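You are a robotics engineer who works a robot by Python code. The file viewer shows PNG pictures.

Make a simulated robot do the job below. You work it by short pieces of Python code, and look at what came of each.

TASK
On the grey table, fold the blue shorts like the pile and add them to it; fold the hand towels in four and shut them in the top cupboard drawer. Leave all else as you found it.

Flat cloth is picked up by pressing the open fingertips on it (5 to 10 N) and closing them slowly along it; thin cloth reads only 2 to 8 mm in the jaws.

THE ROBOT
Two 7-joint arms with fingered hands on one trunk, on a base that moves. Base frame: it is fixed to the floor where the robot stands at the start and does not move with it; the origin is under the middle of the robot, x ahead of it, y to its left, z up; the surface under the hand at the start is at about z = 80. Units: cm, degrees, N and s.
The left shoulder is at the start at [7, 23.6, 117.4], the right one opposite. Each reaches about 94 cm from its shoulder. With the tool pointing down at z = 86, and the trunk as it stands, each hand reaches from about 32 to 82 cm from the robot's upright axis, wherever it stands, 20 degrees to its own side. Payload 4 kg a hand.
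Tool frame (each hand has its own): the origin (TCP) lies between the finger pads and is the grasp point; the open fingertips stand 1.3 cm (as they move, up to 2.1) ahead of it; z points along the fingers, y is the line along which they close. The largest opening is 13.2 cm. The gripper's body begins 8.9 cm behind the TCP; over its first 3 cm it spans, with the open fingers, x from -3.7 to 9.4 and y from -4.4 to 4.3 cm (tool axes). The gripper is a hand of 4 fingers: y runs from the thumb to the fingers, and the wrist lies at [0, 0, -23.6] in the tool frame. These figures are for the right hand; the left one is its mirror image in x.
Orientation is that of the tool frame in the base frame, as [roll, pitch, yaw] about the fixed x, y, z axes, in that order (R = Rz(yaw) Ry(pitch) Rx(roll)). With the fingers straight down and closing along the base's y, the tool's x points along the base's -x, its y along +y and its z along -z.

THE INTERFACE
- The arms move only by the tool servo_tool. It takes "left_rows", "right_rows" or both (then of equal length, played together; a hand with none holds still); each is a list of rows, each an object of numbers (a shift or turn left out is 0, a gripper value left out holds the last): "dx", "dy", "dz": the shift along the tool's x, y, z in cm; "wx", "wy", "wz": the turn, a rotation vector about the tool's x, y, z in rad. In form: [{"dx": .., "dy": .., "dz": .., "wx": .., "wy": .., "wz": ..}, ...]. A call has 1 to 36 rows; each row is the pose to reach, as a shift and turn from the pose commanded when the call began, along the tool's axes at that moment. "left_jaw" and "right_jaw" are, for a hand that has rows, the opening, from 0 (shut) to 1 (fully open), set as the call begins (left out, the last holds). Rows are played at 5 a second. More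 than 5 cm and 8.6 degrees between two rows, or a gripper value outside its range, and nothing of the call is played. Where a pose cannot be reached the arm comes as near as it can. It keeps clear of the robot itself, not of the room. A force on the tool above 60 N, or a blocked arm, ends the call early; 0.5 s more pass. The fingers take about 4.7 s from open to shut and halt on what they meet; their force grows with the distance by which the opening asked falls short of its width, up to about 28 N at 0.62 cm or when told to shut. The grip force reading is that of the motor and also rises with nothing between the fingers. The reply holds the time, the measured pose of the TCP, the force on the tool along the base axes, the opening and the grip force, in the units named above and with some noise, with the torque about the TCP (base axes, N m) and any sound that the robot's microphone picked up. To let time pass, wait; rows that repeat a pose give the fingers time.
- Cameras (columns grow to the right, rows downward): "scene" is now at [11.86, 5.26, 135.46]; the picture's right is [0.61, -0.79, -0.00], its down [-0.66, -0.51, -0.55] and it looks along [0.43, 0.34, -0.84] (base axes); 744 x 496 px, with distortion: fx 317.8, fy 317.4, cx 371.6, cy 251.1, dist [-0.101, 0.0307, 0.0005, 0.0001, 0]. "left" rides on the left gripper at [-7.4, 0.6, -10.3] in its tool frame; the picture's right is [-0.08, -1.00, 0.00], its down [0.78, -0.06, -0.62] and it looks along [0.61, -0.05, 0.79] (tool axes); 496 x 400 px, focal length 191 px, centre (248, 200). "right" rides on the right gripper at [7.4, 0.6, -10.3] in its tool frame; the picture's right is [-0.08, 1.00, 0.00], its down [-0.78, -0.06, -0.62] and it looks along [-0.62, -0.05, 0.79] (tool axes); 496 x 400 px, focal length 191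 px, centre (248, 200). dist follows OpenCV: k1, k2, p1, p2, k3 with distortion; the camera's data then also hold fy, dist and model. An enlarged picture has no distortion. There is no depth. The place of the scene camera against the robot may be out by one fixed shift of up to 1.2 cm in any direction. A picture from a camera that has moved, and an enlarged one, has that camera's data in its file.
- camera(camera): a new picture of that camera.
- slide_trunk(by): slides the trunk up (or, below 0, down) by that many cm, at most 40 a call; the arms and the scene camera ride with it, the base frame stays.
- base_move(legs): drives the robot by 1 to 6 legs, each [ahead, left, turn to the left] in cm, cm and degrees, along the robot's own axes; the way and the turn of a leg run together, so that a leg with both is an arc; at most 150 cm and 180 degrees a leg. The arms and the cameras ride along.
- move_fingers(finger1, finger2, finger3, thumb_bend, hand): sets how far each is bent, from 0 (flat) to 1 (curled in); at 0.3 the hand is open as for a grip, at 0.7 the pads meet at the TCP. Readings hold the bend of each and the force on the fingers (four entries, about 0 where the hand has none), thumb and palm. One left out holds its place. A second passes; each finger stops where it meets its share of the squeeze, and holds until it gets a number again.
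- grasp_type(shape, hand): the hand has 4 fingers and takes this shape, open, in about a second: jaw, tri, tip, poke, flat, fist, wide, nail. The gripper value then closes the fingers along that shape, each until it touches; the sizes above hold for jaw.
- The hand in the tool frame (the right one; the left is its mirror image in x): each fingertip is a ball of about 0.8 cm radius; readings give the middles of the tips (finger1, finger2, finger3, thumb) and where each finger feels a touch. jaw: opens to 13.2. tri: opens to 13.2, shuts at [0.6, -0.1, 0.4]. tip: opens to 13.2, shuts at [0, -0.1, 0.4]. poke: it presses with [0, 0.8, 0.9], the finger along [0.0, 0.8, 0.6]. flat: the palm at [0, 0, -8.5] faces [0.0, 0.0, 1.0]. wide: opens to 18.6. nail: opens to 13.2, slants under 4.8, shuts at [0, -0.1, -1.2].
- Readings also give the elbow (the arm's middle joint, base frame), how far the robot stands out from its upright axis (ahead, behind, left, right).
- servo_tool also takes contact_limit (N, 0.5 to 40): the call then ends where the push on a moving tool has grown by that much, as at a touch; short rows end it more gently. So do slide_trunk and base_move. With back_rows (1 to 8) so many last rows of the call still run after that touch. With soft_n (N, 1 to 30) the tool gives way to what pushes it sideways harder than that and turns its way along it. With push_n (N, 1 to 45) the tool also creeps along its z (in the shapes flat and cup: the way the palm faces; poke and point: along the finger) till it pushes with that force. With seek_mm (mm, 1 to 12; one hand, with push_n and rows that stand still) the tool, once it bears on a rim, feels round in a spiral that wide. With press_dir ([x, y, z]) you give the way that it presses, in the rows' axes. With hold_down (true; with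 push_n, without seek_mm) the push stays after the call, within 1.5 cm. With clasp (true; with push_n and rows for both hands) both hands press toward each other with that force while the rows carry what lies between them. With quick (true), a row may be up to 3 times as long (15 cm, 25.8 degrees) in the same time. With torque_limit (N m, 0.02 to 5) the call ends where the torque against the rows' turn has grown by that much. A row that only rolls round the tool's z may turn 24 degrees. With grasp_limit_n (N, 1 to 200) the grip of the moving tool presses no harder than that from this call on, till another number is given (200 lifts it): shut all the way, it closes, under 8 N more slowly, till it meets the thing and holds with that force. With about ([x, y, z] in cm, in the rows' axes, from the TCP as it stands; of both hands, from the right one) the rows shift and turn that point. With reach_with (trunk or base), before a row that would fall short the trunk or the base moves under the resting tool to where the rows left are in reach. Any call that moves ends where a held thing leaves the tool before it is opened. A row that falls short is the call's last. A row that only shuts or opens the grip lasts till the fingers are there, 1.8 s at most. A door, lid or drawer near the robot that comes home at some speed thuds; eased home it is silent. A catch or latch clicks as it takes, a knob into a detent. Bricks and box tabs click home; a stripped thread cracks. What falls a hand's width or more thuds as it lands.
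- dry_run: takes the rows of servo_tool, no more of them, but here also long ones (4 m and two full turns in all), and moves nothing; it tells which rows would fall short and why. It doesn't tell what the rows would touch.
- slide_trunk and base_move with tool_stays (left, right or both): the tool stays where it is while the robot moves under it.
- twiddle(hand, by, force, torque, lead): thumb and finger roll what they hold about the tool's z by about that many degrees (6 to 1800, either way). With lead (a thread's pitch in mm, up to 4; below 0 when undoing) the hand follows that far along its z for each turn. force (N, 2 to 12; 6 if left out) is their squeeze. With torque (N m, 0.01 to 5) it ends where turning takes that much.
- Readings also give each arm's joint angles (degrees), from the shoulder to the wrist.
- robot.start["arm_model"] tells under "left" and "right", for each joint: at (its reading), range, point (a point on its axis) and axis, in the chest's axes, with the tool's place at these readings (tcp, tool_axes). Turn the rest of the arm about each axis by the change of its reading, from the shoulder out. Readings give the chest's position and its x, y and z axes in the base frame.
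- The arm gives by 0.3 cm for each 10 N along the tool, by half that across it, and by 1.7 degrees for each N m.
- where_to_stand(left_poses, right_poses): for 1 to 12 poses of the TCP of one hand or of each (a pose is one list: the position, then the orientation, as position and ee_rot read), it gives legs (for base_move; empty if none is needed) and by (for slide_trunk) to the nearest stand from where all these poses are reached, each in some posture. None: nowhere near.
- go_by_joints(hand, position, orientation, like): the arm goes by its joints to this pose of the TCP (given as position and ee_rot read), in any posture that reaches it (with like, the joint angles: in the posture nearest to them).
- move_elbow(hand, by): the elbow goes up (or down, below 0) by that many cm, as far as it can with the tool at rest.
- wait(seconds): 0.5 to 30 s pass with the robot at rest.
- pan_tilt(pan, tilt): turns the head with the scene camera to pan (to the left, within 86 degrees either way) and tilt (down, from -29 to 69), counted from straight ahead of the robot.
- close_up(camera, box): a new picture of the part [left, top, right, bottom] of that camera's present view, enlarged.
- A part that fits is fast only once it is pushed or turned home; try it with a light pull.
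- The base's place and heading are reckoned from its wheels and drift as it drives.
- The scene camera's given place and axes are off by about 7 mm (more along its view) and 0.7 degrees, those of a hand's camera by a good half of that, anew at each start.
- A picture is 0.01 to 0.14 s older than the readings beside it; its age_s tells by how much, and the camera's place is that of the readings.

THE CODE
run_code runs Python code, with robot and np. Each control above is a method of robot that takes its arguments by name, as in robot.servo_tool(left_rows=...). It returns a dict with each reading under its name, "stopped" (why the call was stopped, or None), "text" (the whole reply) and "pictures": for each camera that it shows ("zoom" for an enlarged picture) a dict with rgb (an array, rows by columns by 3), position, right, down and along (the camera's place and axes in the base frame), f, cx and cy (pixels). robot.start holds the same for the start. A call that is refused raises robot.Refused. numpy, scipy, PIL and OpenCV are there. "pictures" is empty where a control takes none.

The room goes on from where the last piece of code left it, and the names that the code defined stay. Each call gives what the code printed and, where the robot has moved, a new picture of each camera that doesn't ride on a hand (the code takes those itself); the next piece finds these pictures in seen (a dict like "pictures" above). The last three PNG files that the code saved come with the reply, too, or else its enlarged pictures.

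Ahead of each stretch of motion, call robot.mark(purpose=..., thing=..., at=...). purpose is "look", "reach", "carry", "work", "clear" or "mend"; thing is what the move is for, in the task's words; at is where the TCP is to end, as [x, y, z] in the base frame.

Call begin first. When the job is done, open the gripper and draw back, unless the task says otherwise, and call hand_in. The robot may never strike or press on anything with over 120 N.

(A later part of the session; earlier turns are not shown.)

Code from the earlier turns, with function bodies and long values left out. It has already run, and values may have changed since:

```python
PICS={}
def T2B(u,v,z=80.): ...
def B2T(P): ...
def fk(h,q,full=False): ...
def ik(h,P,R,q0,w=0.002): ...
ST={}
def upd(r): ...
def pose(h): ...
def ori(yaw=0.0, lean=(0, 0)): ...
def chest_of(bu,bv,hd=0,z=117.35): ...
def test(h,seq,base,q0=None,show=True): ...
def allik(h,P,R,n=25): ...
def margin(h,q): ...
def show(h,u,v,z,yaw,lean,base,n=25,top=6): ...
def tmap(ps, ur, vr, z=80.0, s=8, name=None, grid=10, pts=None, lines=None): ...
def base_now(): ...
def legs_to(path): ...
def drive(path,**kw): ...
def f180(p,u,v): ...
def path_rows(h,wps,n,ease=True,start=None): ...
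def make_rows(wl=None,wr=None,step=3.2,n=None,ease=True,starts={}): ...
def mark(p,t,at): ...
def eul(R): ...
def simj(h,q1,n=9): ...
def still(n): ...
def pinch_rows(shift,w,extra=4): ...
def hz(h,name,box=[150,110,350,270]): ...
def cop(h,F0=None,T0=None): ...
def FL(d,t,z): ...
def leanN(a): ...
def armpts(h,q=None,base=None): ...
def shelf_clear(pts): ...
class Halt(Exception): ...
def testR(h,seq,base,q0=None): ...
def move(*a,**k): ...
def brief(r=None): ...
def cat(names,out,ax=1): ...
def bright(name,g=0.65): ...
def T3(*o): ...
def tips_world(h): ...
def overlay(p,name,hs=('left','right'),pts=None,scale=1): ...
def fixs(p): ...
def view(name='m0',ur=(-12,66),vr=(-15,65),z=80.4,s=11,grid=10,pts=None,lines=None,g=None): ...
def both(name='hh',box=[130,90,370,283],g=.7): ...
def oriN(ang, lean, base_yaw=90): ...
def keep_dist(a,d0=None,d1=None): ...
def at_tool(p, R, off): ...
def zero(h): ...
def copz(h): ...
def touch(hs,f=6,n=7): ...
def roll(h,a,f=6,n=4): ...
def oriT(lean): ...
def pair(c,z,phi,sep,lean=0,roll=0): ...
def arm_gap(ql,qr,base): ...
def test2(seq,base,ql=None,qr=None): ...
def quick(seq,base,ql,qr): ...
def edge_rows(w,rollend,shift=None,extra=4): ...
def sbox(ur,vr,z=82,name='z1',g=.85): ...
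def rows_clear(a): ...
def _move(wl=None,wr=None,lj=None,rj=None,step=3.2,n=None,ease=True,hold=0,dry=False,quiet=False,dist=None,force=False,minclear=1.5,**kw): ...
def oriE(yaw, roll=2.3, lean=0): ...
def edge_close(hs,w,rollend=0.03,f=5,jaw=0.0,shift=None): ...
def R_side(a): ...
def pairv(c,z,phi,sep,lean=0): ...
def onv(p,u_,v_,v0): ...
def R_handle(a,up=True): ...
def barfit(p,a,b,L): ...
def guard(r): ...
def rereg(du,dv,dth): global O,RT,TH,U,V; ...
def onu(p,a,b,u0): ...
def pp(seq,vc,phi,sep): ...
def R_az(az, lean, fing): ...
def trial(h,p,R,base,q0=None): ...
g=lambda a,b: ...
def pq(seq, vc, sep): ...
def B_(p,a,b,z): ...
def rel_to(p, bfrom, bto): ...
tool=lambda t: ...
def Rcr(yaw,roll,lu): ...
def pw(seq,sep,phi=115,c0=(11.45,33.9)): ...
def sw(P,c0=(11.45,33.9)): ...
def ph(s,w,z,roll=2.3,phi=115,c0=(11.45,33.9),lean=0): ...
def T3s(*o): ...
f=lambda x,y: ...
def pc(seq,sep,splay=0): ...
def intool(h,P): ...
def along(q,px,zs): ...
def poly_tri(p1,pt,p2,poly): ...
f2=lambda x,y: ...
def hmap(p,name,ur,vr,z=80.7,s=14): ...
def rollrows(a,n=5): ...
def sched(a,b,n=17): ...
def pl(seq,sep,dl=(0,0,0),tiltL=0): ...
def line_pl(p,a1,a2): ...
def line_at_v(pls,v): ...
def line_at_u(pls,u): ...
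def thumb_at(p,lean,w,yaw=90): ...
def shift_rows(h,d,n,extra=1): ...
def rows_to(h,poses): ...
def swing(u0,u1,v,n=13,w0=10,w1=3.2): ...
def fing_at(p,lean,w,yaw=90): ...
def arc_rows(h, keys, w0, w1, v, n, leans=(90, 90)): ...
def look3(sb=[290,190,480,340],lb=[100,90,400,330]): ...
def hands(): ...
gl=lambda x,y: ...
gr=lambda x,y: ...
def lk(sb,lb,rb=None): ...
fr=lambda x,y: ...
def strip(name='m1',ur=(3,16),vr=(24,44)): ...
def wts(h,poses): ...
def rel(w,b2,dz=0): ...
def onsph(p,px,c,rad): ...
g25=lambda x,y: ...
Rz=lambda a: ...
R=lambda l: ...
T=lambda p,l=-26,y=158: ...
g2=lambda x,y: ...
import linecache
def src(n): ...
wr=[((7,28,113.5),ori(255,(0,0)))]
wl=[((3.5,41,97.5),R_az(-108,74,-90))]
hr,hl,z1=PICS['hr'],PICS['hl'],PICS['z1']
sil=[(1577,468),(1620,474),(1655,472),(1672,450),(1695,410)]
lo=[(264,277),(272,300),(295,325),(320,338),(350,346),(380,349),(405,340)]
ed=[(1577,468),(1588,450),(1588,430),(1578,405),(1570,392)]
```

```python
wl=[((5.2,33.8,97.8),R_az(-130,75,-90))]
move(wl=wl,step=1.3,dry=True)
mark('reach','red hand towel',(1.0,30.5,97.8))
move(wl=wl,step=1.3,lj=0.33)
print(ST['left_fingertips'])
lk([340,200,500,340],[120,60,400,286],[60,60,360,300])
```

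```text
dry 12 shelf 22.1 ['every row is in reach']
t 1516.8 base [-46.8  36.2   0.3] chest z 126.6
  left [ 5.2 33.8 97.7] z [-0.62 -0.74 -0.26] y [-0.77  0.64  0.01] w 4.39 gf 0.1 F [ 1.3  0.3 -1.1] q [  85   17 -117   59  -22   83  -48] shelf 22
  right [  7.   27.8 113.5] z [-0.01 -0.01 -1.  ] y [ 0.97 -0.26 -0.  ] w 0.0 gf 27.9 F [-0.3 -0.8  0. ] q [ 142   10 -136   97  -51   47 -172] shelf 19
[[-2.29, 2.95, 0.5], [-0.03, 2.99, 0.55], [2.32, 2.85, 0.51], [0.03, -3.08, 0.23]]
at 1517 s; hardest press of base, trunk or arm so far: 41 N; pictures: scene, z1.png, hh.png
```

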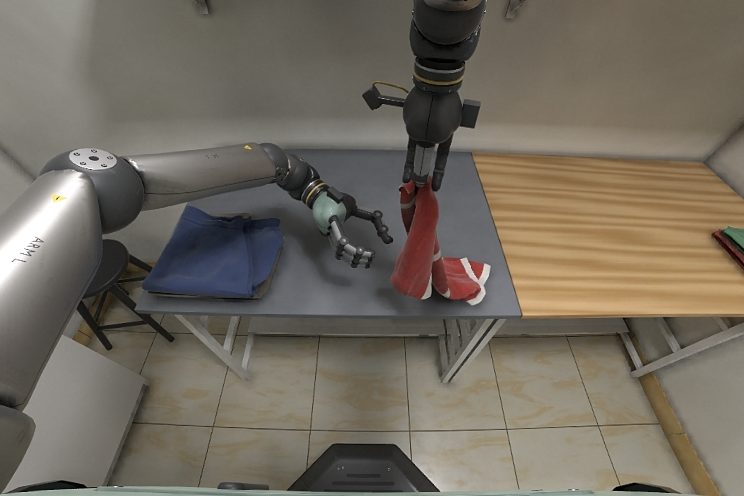

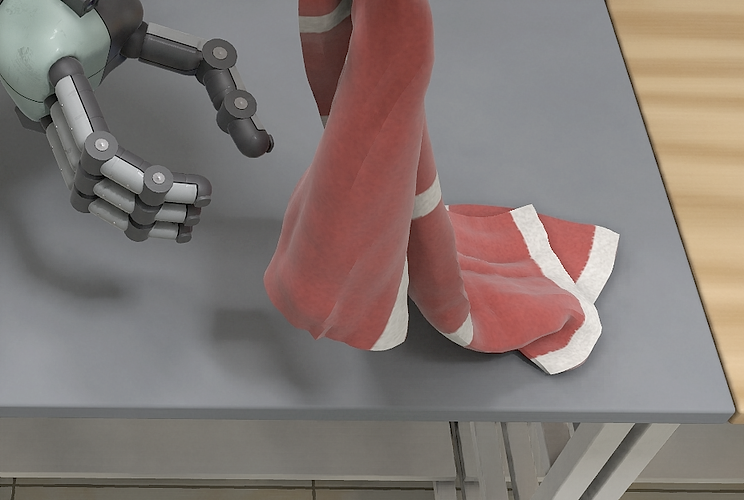

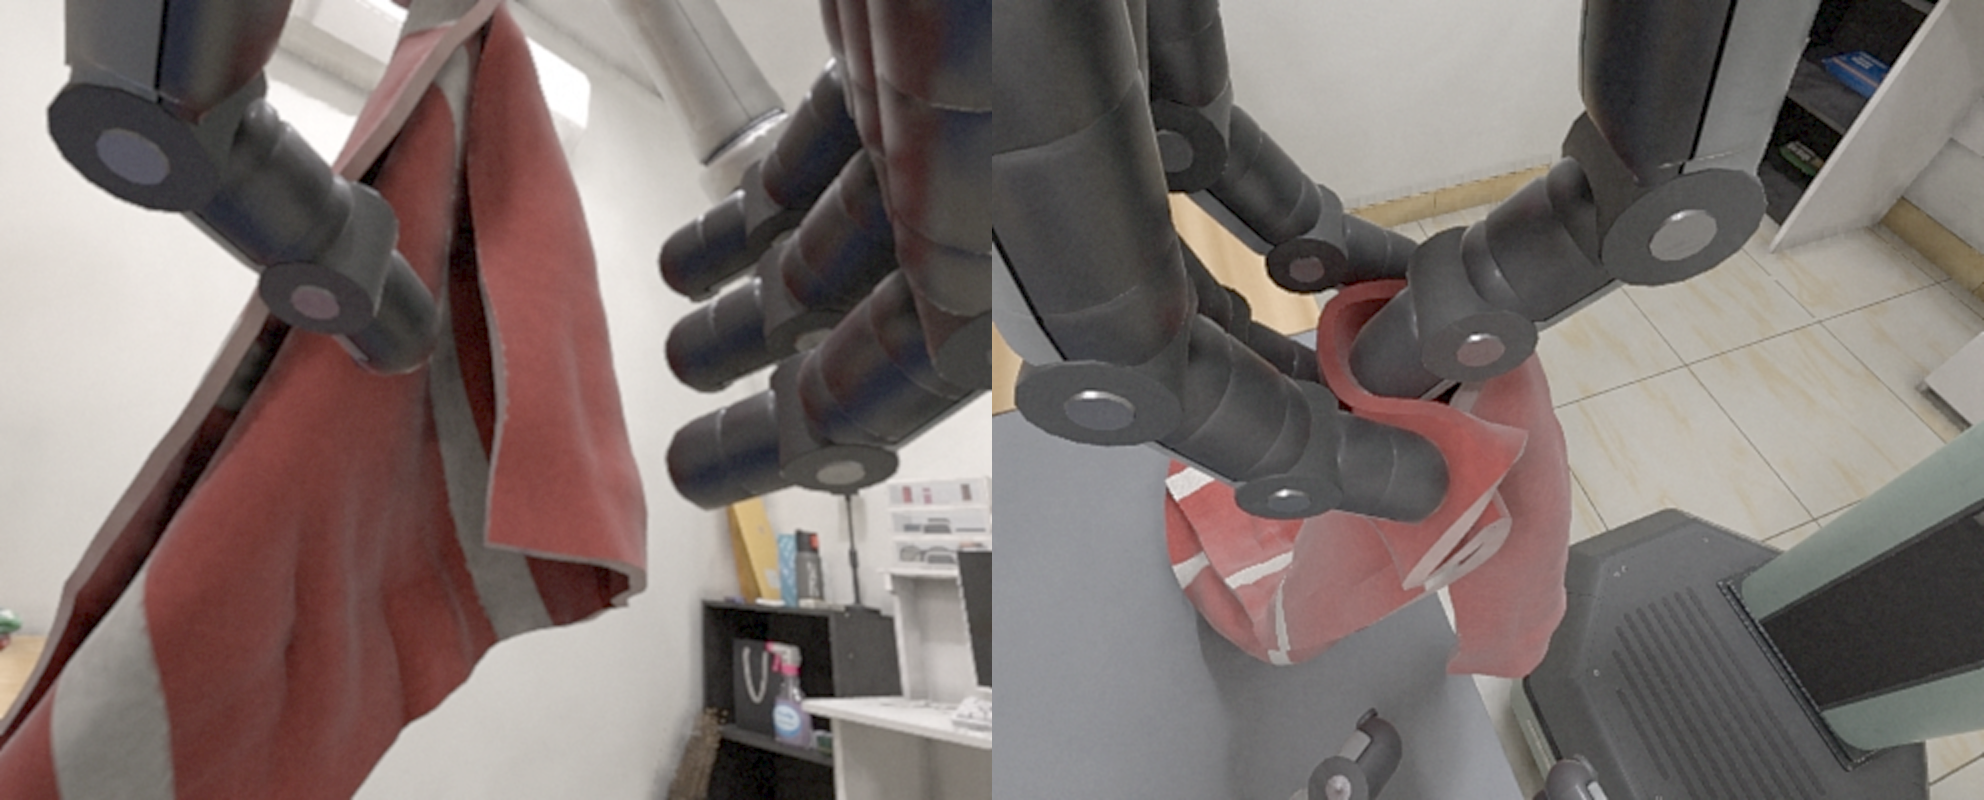

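```python
h0=hl; h1=PICS['hl']; hr=PICS['hr']
print('corner',T3((h0,*gl(441,537)),(h1,*gl(488,545))),T3((h1,*gl(488,545)),(hr,*gr(1448,672))))
e0=[gl(*x) for x in [(441,537),(447,490),(455,440),(457,390),(455,330),(460,250),(465,160)]]
for q in [(492,480),(500,420),(499,350),(485,290),(472,230)]:
    b=poly_tri(h1,gl(*q),h0,e0); print('S',q,b,intool('left',T2B(*b[0])))
b0=[gl(*x) for x in [(441,537),(490,543),(520,547),(550,552),(585,570),(598,583)]]
for q in [(540,552),(590,561),(630,571),(640,590)]:
    b=poly_tri(h1,gl(*q),h0,b0); print('B',q,b,intool('left',T2B(*b[0])))
print('stripe bottom',T3((h0,*gl(535,615)),(h1,*gl(497,640))),'2nd stripe top',T3((h0,*gl(241,574)),(h1,*gl(146,572))))
print('pt',T3((h0,*gl(422,700)),(h1,*gl(408,722))))
```

```text
corner (array([ 3.1, 29.9, 94. ]), array([0., 0.])) (array([ 4. , 31.1, 93.9]), array([0.1, 0.1]))
S (492, 480) (array([ 3. , 29.7, 95.4]), 0.01, array([272., 152.])) [-1. -1.  5.]
S (500, 420) (array([ 3. , 29.7, 96.9]), 0.0, array([268., 175.])) [ 0.4 -1.   4.6]
S (499, 350) (array([ 3.1, 29.4, 98.7]), 0.0, array([267., 201.])) [ 2.2 -1.2  4.3]
S (485, 290) (array([  3.2,  28.6, 100.6]), 0.0, array([267., 224.])) [ 4.2 -1.8  4.3]
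S (472, 230) (array([  3.2,  27.5, 102.9]), 0.01, array([267., 247.])) [ 6.6 -2.5  4.5]
B (540, 552) (array([ 0.6, 28.7, 94. ]), 0.0, array([242., 126.])) [-1.8  0.2  7.6]
B (590, 561) (array([-0.6, 29.4, 93.9]), 0.0, array([222., 123.])) [-1.8  1.6  7.8]
B (630, 571) (array([-0.7, 30.6, 93.7]), 0.0, array([214., 120.])) [-2.2  2.4  7.1]
B (640, 590) (array([-2. , 29.8, 93.3]), 0.0, array([201., 112.])) [-2.2  2.9  8.6]
stripe bottom (array([-2.2, 23.4, 91.6]), array([0.1, 0.1])) 2nd stripe top (array([ 9.1, 25.9, 92.6]), array([0.2, 0.2]))
pt (array([ 2.5, 26.3, 89.4]), array([0.4, 0.4]))
at 1517 s; hardest press of base, trunk or arm so far: 41 N; pictures: none, as the robot has not moved
```

```python
R=R_az(-130,76,-90)
wl=[((4.4,30.9,97.8),R),((2.6,29.9,97.8),R),((0.7,29.9,97.8),R)]
move(wl=wl,step=1.0)
lk([365,215,465,315],[120,60,400,286],[100,80,300,240])
```

```text
t 1518.8 base [-46.7  36.2   0.3] chest z 126.6
  left [ 0.7 30.  97.9] z [-0.63 -0.74 -0.24] y [-0.76  0.65  0.  ] w 4.39 gf 0.1 F [ 1.5  0.4 -1.1] q [  83   20 -112   70  -23   73  -46] shelf 24
  right [  7.   27.9 113.5] z [-0.01 -0.01 -1.  ] y [ 0.97 -0.26 -0.  ] w 0.0 gf 28.6 F [-0.5 -0.7 -0.1] q [ 142   10 -136   97  -51   47 -172] shelf 19
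at 1520 s; hardest press of base, trunk or arm so far: 41 N; pictures: scene, z1.png, hh.png
```

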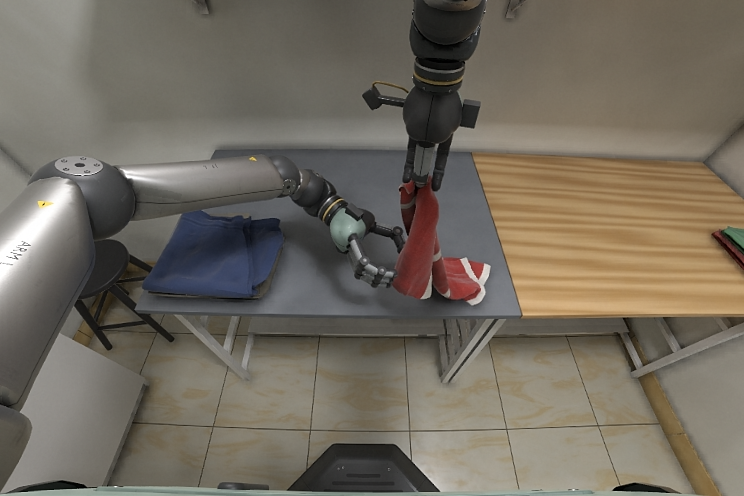

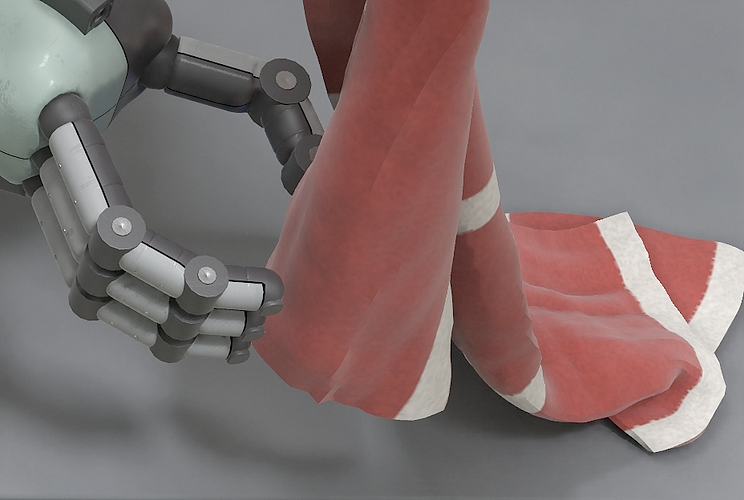

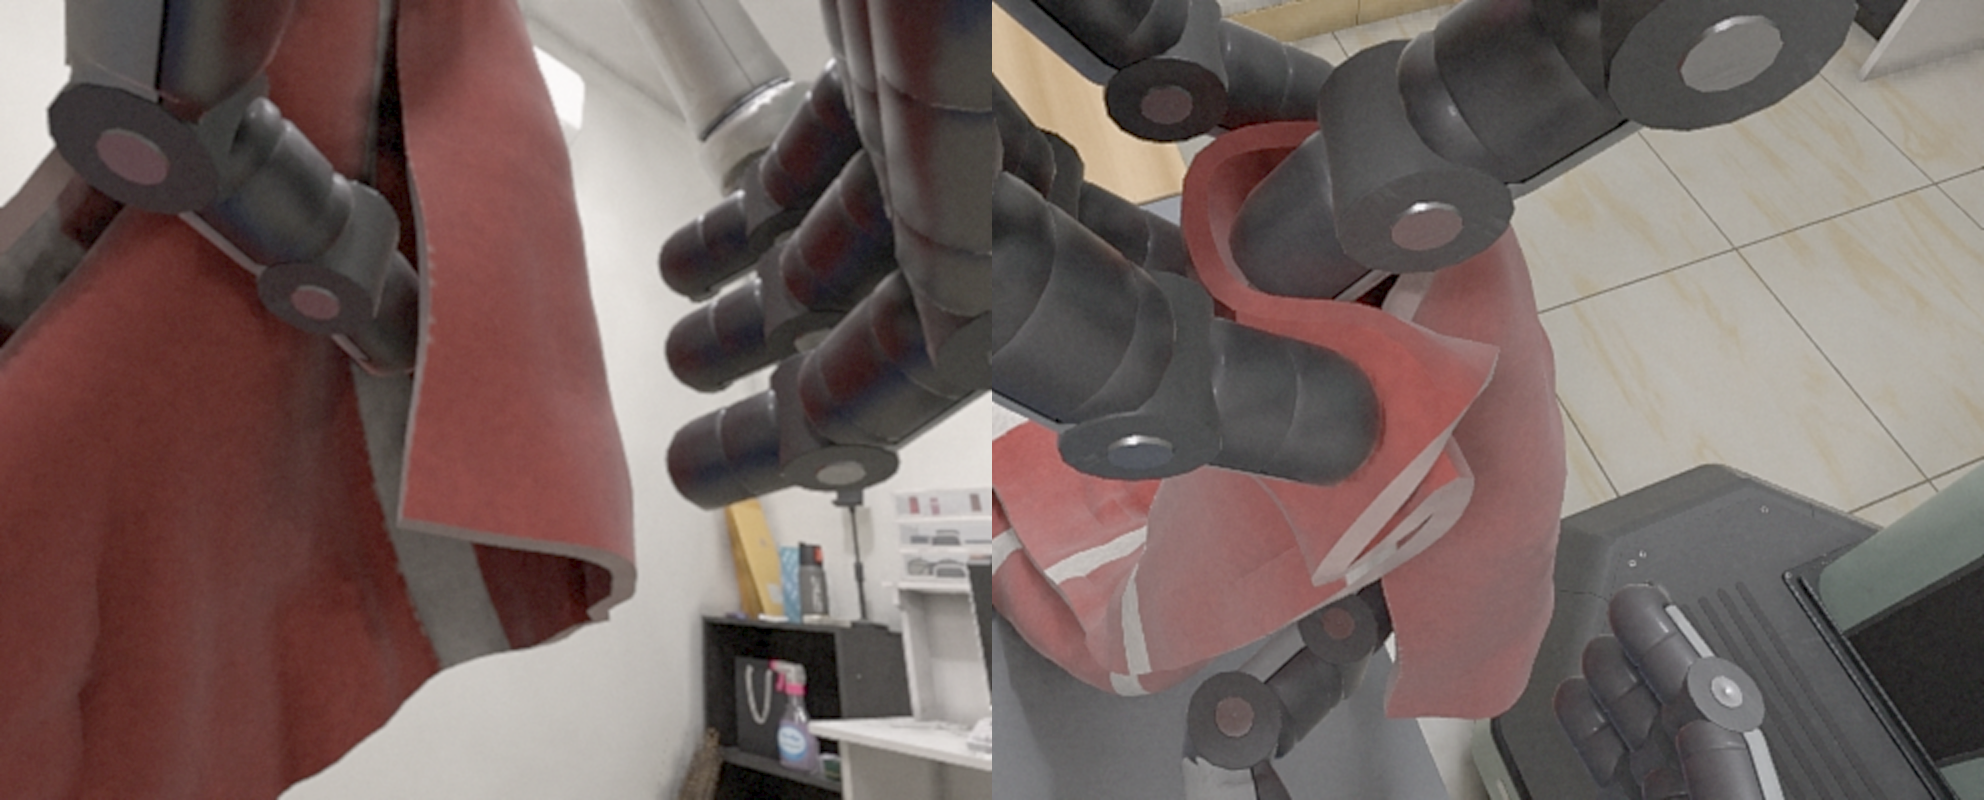

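```python
h2=PICS['hl']
print('corner',T3((h0,*gl(441,537)),(h1,*gl(488,545)),(h2,*gl(400,520))), intool('left',T2B(*T3((h1,*gl(488,545)),(h2,*gl(400,520)))[0])))
e1=[gl(*x) for x in [(488,545),(492,480),(500,420),(499,350),(485,290),(472,230),(468,160)]]
for q in [(407,440),(418,360),(424,290),(420,210),(408,130)]:
    b=poly_tri(h2,gl(*q),h1,e1); print('S',q,b,intool('left',T2B(*b[0])))
b1=[gl(*x) for x in [(488,545),(540,552),(590,561),(630,571),(640,590)]]
for q in [(470,530),(540,538),(600,550),(628,570)]:
    b=poly_tri(h2,gl(*q),h1,b1); print('B',q,b,intool('left',T2B(*b[0])))
```

```text
corner (array([ 3.1, 30. , 94. ]), array([0. , 0.1, 0.1])) [-3.9 -1.9  0.3]
S (407, 440) (array([ 2.5, 29. , 95.5]), 0.01, array([249., 158.])) [-2.4 -2.   0.2]
S (418, 360) (array([ 2.7, 29.3, 96.8]), 0.0, array([246., 185.])) [-1.3 -2.  -0.5]
S (424, 290) (array([ 2.6, 28.9, 98.3]), 0.01, array([245., 212.])) [ 0.3 -2.1 -0.5]
S (420, 210) (array([  2.3,  27.5, 100.7]), 0.0, array([251., 246.])) [ 2.9 -2.8  0.2]
S (408, 130) (array([  2.3,  26. , 103.8]), 0.0, array([259., 283.])) [ 6.2 -3.8  0.5]
B (470, 530) (array([ 4.4, 34.1, 93.7]), 0.0, array([212., 121.])) [-5.4 -0.2 -4.4]
B (540, 538) (array([ 4.7, 35.4, 93.5]), 0.0, array([191., 116.])) [-5.9  0.4 -5.5]
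B (600, 550) (array([ 3.7, 35. , 93.6]), 0.04, array([180., 114.])) [-5.6  1.  -4.6]
B (628, 570) (array([ 5.7, 37.1, 93.3]), 0.09, array([175., 104.])) [-6.6  0.8 -7.3]
at 1520 s; hardest press of base, trunk or arm so far: 41 N; pictures: none, as the robot has not moved
```

```python
move(wl=[((-0.7,29.5,97.8),R_az(-128,76,-90))],step=0.6,quiet=True)
r=guard(upd(robot.servo_tool(left_rows=still(10),left_jaw=0.0))); brief(r); print(ST['left_fingertips'])
lk([365,215,465,315],[120,60,400,286],[100,80,300,240])
```

```text
t 1526.2 base [-46.7  36.2   0.3] chest z 126.6
  left [-0.7 29.5 97.8] z [-0.6  -0.77 -0.23] y [-0.79  0.62 -0.  ] w 0.0 gf 28.1 F [1.7 0.  0.2] q [  82   23 -109   76  -22   68  -45] shelf 26
  right [  7.   27.9 113.4] z [-0.01 -0.01 -1.  ] y [ 0.97 -0.26 -0.  ] w 0.0 gf 27.8 F [-0.5 -0.5 -0.9] q [ 142   10 -136   97  -51   47 -172] shelf 19
[[-2.33, -1.37, -0.24], [-0.02, 1.11, 0.7], [2.23, -0.9, 0.14], [-0.02, -0.44, 0.29]]
at 1526 s; hardest press of base, trunk or arm so far: 41 N; pictures: scene, z1.png, hh.png
```

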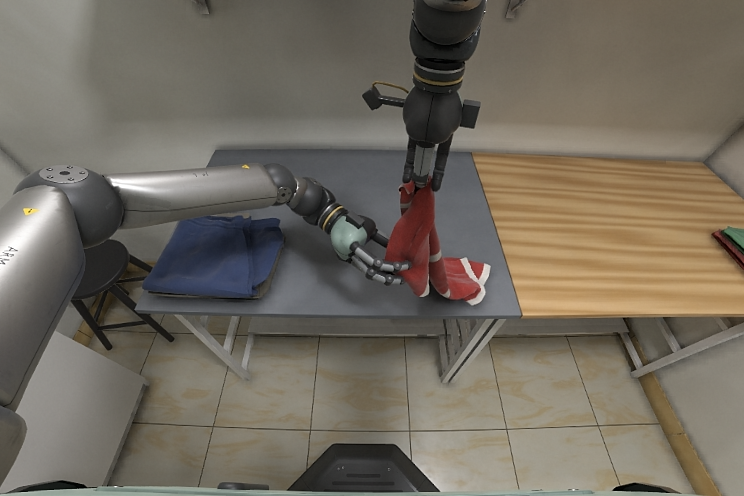

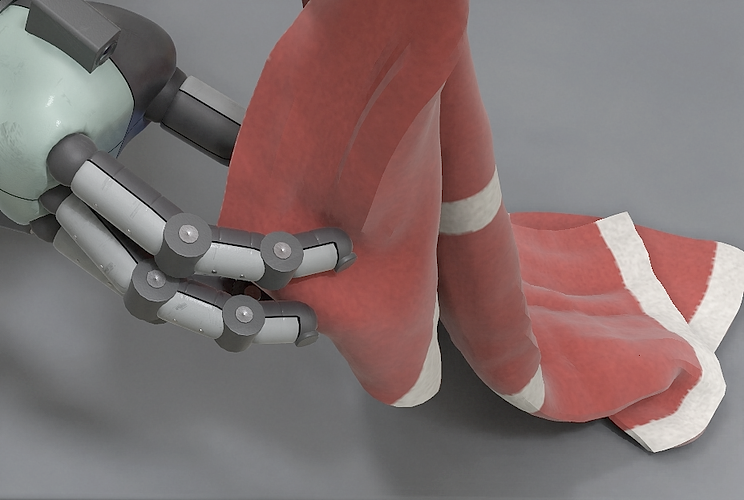

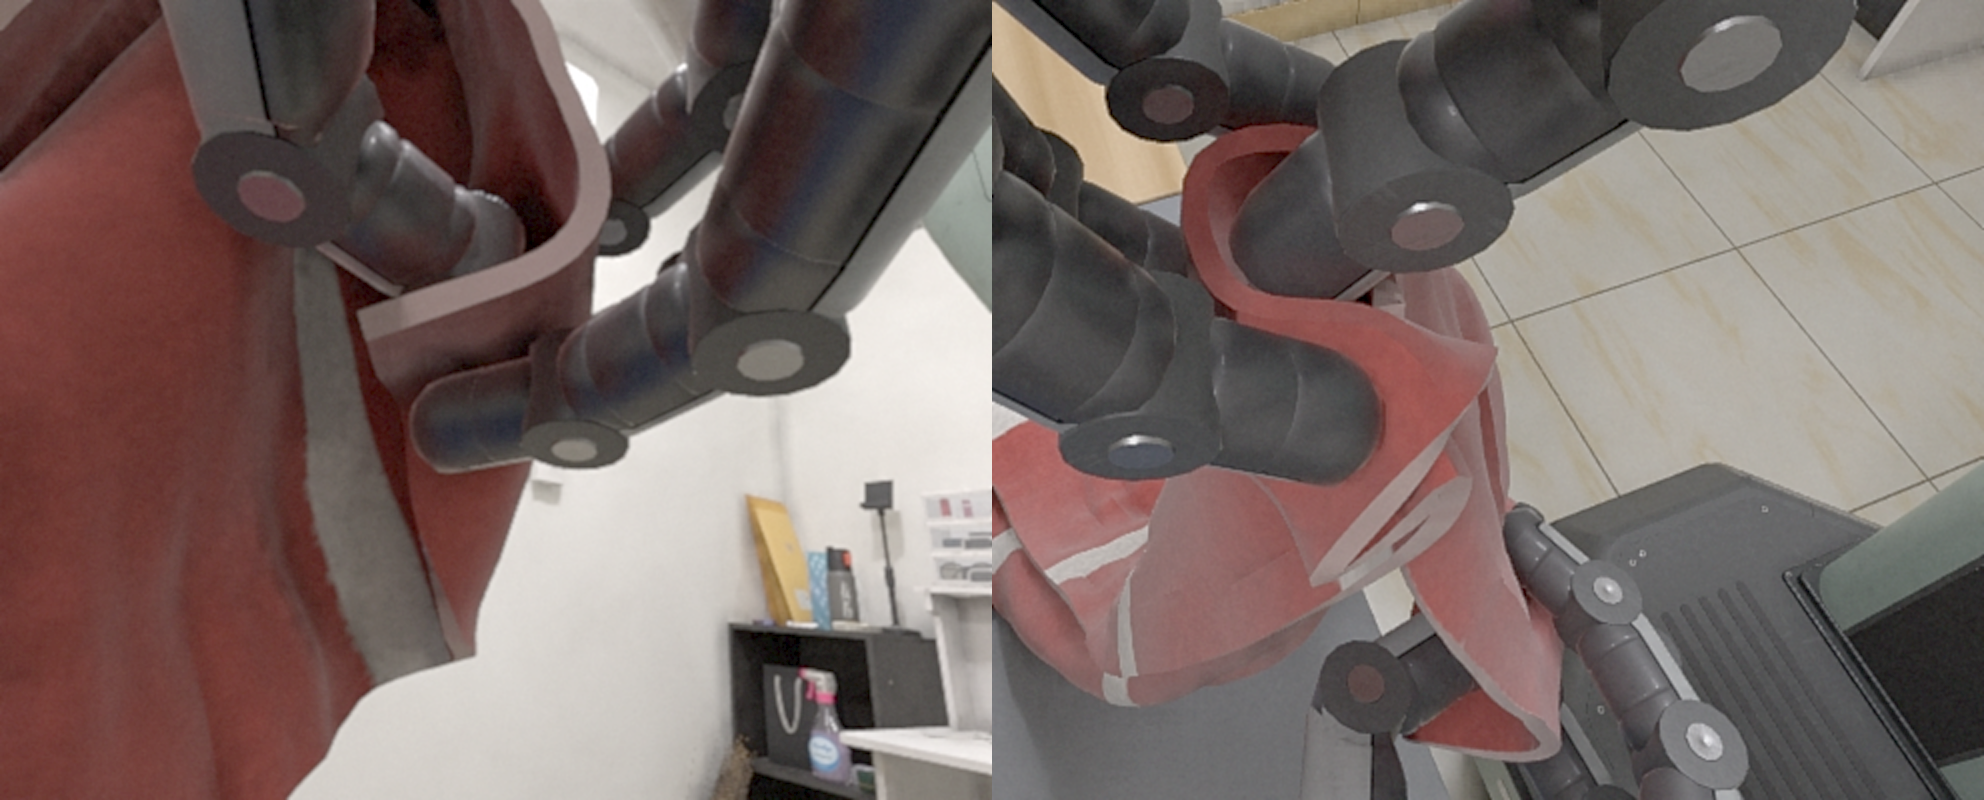

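```python
hits=[int(k[4:]) for k in linecache.cache if k.startswith('code') and '37.5,92.3' in ''.join(linecache.cache[k][2]).replace(' ','')]
print(hits)
n0=hits[0]
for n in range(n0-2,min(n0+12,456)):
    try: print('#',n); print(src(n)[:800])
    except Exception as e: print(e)
```

```text
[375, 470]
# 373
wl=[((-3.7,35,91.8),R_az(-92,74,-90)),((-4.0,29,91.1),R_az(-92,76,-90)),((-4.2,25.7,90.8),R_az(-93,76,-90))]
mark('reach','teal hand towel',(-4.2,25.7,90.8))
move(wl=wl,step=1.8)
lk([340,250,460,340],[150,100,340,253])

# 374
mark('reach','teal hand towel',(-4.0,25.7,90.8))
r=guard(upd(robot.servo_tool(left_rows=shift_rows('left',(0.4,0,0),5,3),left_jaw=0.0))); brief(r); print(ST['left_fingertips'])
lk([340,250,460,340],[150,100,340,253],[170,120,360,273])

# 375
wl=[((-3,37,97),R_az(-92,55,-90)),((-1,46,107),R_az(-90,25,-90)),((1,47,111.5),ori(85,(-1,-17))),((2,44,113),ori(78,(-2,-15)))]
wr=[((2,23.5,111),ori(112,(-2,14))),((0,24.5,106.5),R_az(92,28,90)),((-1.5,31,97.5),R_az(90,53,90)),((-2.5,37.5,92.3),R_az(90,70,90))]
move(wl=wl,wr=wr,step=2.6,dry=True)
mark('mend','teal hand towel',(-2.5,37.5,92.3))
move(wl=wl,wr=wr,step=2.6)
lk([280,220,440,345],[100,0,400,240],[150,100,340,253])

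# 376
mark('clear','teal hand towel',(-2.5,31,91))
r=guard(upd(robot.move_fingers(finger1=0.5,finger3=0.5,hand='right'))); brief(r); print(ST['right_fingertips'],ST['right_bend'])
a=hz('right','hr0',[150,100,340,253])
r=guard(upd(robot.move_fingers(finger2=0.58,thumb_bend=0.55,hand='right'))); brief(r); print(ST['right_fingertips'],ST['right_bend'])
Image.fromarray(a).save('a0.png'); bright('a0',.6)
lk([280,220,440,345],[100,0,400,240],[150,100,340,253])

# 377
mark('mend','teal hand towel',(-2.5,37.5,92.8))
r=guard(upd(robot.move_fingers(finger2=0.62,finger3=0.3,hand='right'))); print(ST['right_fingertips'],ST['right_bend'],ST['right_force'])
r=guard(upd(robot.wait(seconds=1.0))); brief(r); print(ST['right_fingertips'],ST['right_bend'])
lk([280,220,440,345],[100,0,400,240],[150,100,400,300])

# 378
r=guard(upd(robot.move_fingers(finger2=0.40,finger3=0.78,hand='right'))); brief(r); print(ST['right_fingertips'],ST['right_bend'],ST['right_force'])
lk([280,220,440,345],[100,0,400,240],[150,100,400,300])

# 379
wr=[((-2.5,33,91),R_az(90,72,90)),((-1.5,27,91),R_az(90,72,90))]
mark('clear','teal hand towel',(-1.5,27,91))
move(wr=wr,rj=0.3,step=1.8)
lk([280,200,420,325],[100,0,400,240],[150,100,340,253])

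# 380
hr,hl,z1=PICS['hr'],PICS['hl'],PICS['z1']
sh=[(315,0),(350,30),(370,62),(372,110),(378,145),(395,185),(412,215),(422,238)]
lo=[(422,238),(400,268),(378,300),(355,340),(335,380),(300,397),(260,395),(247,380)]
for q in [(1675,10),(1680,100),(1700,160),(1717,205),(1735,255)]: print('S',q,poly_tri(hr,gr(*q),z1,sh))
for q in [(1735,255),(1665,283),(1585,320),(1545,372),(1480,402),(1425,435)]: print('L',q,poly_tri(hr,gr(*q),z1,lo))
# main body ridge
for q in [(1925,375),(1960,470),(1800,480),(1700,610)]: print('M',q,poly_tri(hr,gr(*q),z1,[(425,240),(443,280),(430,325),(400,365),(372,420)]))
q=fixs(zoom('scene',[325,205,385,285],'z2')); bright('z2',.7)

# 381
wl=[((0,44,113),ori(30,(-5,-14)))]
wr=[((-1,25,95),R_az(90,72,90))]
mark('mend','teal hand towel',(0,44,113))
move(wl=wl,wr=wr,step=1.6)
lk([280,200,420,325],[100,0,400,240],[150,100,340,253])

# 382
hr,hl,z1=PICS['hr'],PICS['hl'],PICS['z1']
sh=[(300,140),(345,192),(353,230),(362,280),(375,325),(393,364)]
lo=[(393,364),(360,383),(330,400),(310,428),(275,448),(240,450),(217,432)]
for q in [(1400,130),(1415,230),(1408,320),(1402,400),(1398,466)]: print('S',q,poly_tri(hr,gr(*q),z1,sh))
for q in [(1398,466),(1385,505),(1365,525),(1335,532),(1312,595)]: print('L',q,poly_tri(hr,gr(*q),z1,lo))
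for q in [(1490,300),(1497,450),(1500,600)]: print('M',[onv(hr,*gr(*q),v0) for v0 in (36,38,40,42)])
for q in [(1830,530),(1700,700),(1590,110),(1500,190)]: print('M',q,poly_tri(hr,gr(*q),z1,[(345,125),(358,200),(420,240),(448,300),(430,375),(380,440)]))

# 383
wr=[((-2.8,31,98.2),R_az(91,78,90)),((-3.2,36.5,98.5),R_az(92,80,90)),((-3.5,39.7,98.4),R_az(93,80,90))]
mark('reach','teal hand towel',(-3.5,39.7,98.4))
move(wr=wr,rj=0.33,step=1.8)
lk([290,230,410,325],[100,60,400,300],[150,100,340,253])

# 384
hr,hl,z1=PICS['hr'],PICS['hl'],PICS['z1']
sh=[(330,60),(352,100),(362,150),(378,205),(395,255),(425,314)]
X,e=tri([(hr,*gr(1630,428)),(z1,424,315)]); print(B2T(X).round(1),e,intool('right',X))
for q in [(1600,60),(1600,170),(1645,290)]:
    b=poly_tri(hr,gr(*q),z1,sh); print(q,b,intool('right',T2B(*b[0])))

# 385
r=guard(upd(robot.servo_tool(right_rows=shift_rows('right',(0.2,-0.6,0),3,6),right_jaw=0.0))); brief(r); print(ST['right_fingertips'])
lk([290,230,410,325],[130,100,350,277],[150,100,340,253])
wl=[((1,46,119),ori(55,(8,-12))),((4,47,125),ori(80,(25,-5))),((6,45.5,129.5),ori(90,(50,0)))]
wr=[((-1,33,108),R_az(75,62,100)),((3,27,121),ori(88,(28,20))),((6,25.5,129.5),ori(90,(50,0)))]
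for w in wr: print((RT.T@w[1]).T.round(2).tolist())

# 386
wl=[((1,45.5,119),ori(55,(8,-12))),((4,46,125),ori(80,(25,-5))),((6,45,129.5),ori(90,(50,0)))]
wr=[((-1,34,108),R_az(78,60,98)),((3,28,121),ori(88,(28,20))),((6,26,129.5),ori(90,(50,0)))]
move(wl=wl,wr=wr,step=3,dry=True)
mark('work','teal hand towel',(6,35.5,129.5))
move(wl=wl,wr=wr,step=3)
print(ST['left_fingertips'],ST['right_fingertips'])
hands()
at 1526 s; hardest press of base, trunk or arm so far: 41 N; pictures: none, as the robot has not moved
```

```python
wl=[((-1,35,99.5),R_az(-112,65,-90)),((-0.5,41.5,104),R_az(-97,45,-90)),((0.5,44,109),R_az(-92,25,-90)),((1.5,45,112.5),ori(83,(-1,-17))),((2,44,113.5),ori(70,(-2,-15)))]
wr=[((5.5,26.5,112.5),ori(200,(0,3))),((3.5,25.5,110),ori(147,(-2,10))),((1.5,26.7,105),ori(108,(-1,28))),((-1,33,99.5),R_az(92,53,90)),((-2,38,96.5),R_az(90,70,90))]
move(wl=wl,wr=wr,step=2.6,dry=True)
mark('mend','red hand towel',(-2,38,96.5))
move(wl=wl,wr=wr,step=2.6)
lk([280,200,460,345],[100,0,400,240],[130,80,370,273])
```

```text
dry 36 shelf 19.0 ['every row is in reach']
t 1534.1 base [-46.7  36.2   0.3] chest z 126.6
  left [  1.8  43.9 113. ] z [-0.03 -0.24 -0.97] y [-0.94  0.34 -0.05] w 0.0 gf 28.0 F [ -3.6  -1.4 -12.7] q [ 125   32 -106  108  -69   34  -29] shelf 24
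  right [-1.7 38.1 97.1] z [ 0.01  0.94 -0.33] y [-1.    0.01 -0.01] w 0.0 gf 28.3 F [ 2.4  0.9 12.1] q [  79   53 -111  115   -4   20  -30] shelf 38
at 1534 s; hardest press of base, trunk or arm so far: 41 N; pictures: scene, z1.png, hh.png
```

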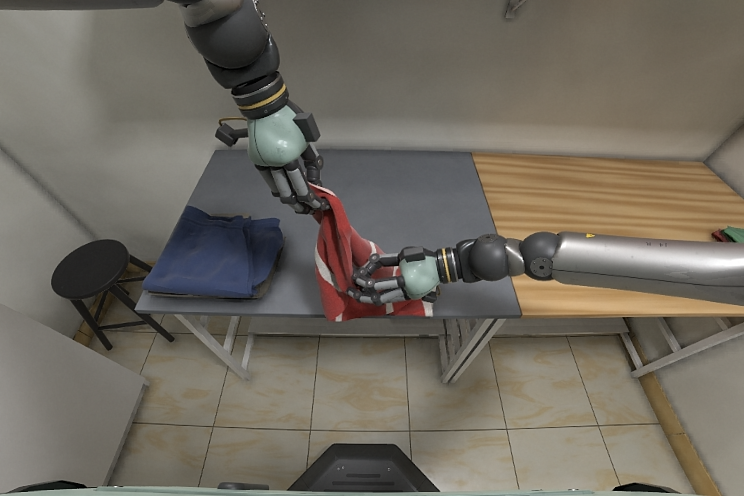

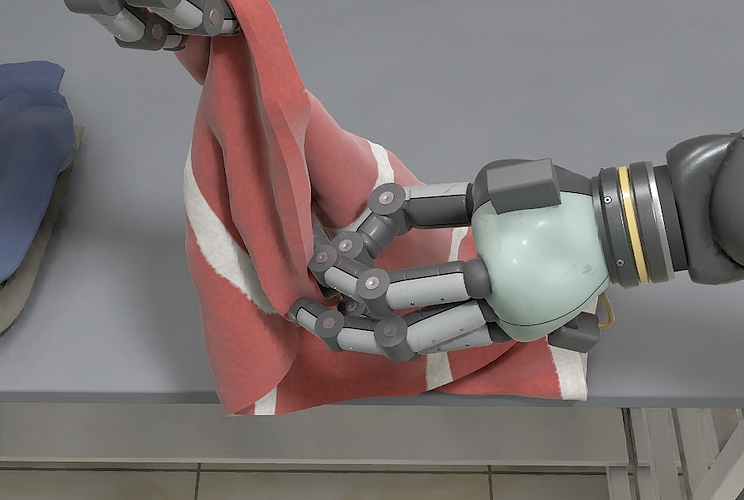

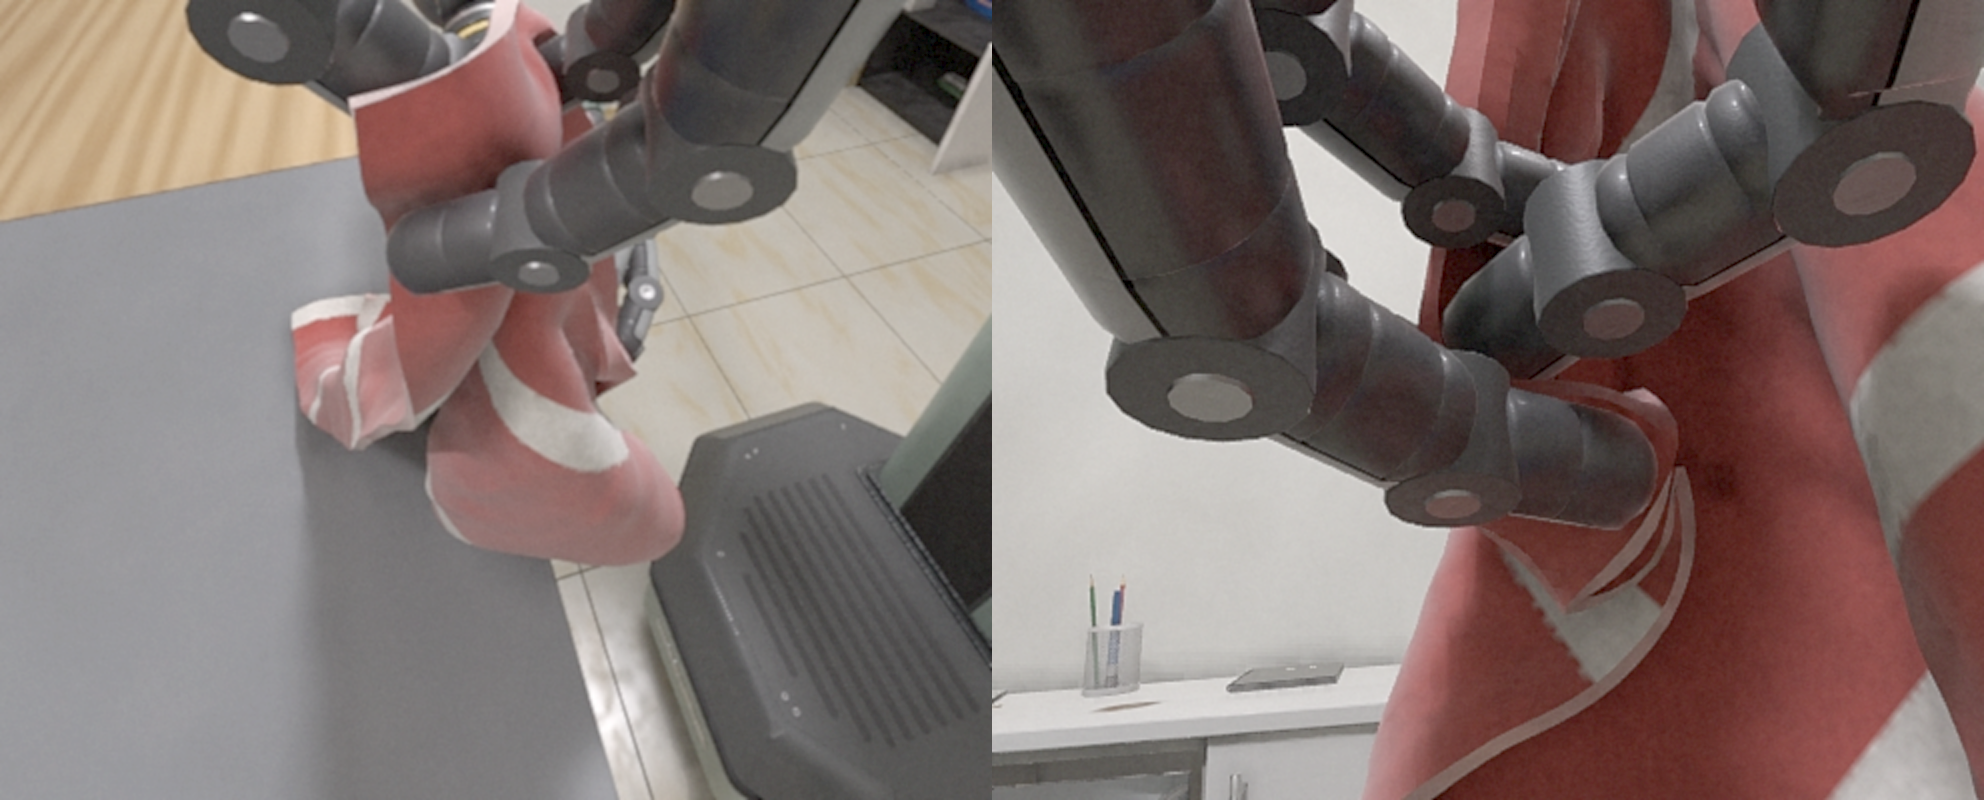

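```python
mark('clear','red hand towel',(-2,30,96))
r=guard(upd(robot.servo_tool(right_rows=shift_rows('right',(0.2,0,0.6),3,6),right_jaw=0.33))); brief(r); print(ST['right_fingertips'])
lk([280,200,460,345],[100,0,400,240],[130,80,370,273])
```

```text
t 1537.0 base [-46.7  36.2   0.3] chest z 126.6
  left [  2.   43.9 113.5] z [-0.03 -0.25 -0.97] y [-0.94  0.33 -0.06] w 0.0 gf 28.5 F [-0.2 -0.  -1.4] q [ 125   33 -106  108  -68   34  -29] shelf 24
  right [-1.7 38.2 97.2] z [ 0.    0.94 -0.34] y [-1.    0.   -0.01] w 4.39 gf 0.1 F [-0.7 -0.4  0.4] q [  79   52 -111  115   -5   20  -29] shelf 37
[[2.33, 3.03, 0.53], [-0.04, 2.97, 0.45], [-2.27, 2.96, 0.5], [-0.02, -3.23, 0.42]]
at 1538 s; hardest press of base, trunk or arm so far: 41 N; pictures: scene, z1.png, hh.png
```

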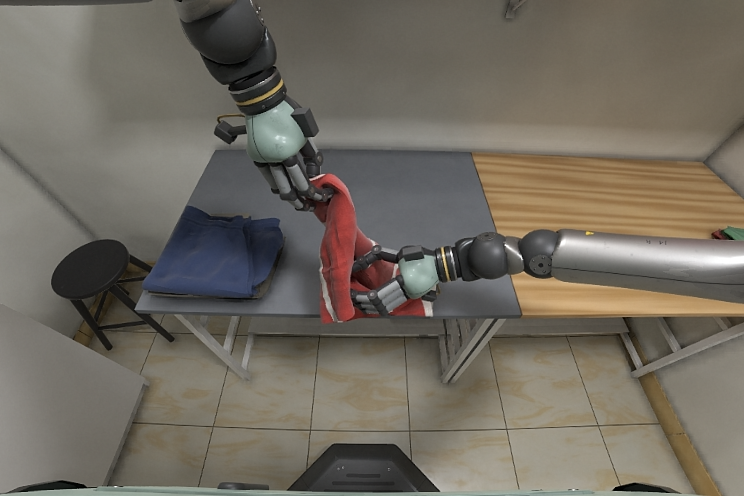

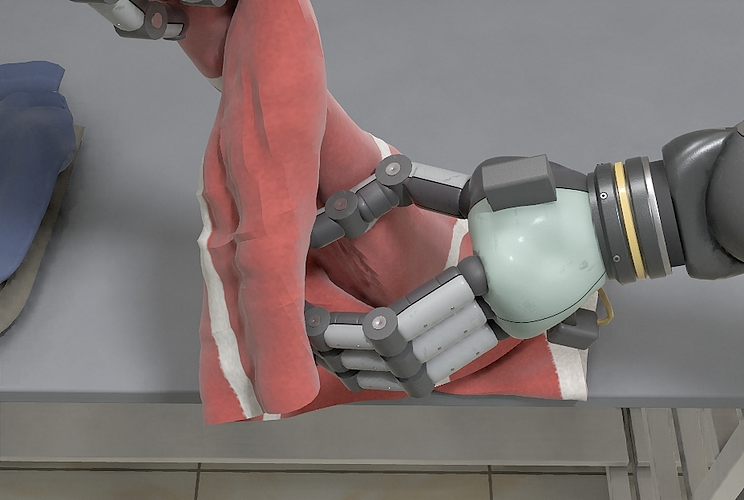

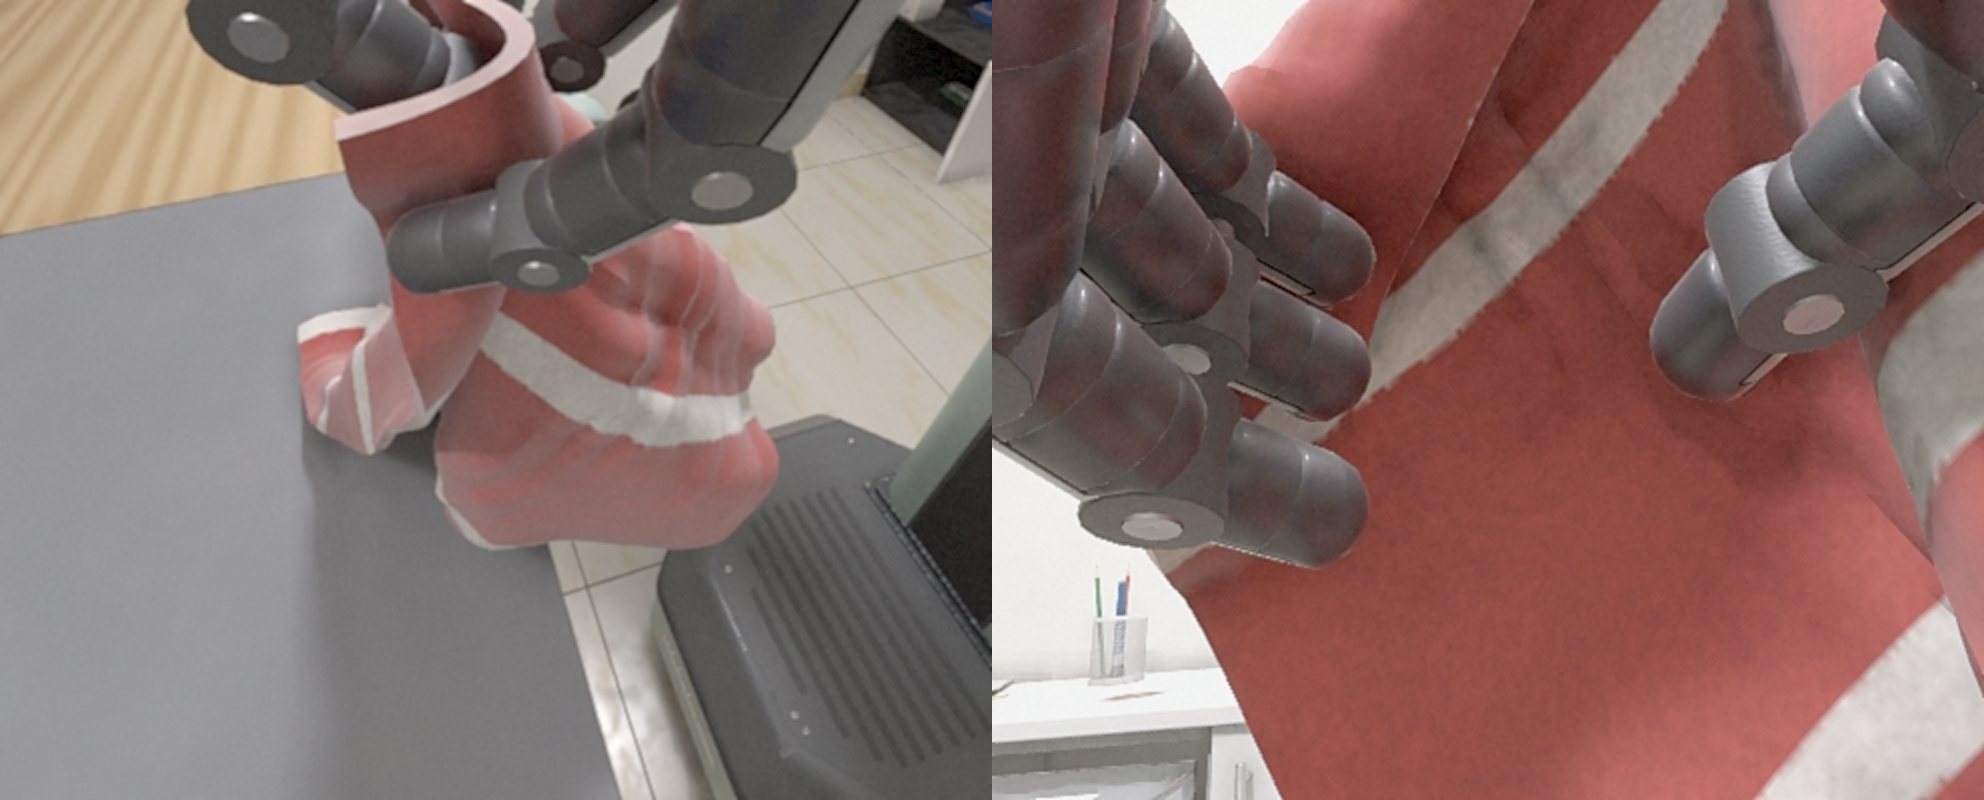

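```python
wl=[((1.8,44,113.5),ori(62,(-2,-15))),((1.5,44,113.5),ori(38,(-4,-14)))]
wr=[((-1.5,32,96.5),R_az(90,71,90)),((-2,26,96),R_az(90,73,90))]
mark('clear','red hand towel',(-2,26,96))
move(wl=wl,wr=wr,step=1.8)
lk([280,200,420,335],[100,0,400,240],[130,80,370,273])
```

```text
t 1541.2 base [-46.7  36.2   0.3] chest z 126.6
  left [  1.5  44.  113.5] z [-0.07 -0.24 -0.97] y [-0.62  0.77 -0.14] w 0.0 gf 28.2 F [-0.1 -0.7 -1.2] q [ 128   31 -111  106  -66   38  -61] shelf 24
  right [-2.1 25.9 96. ] z [-0.    0.96 -0.29] y [-1.  0.  0.] w 4.39 gf 0.0 F [-0.8 -0.4  0.4] q [  79   67 -114  111   -6   38  -37] shelf 39
at 1543 s; hardest press of base, trunk or arm so far: 41 N; pictures: scene, z1.png, hh.png
```

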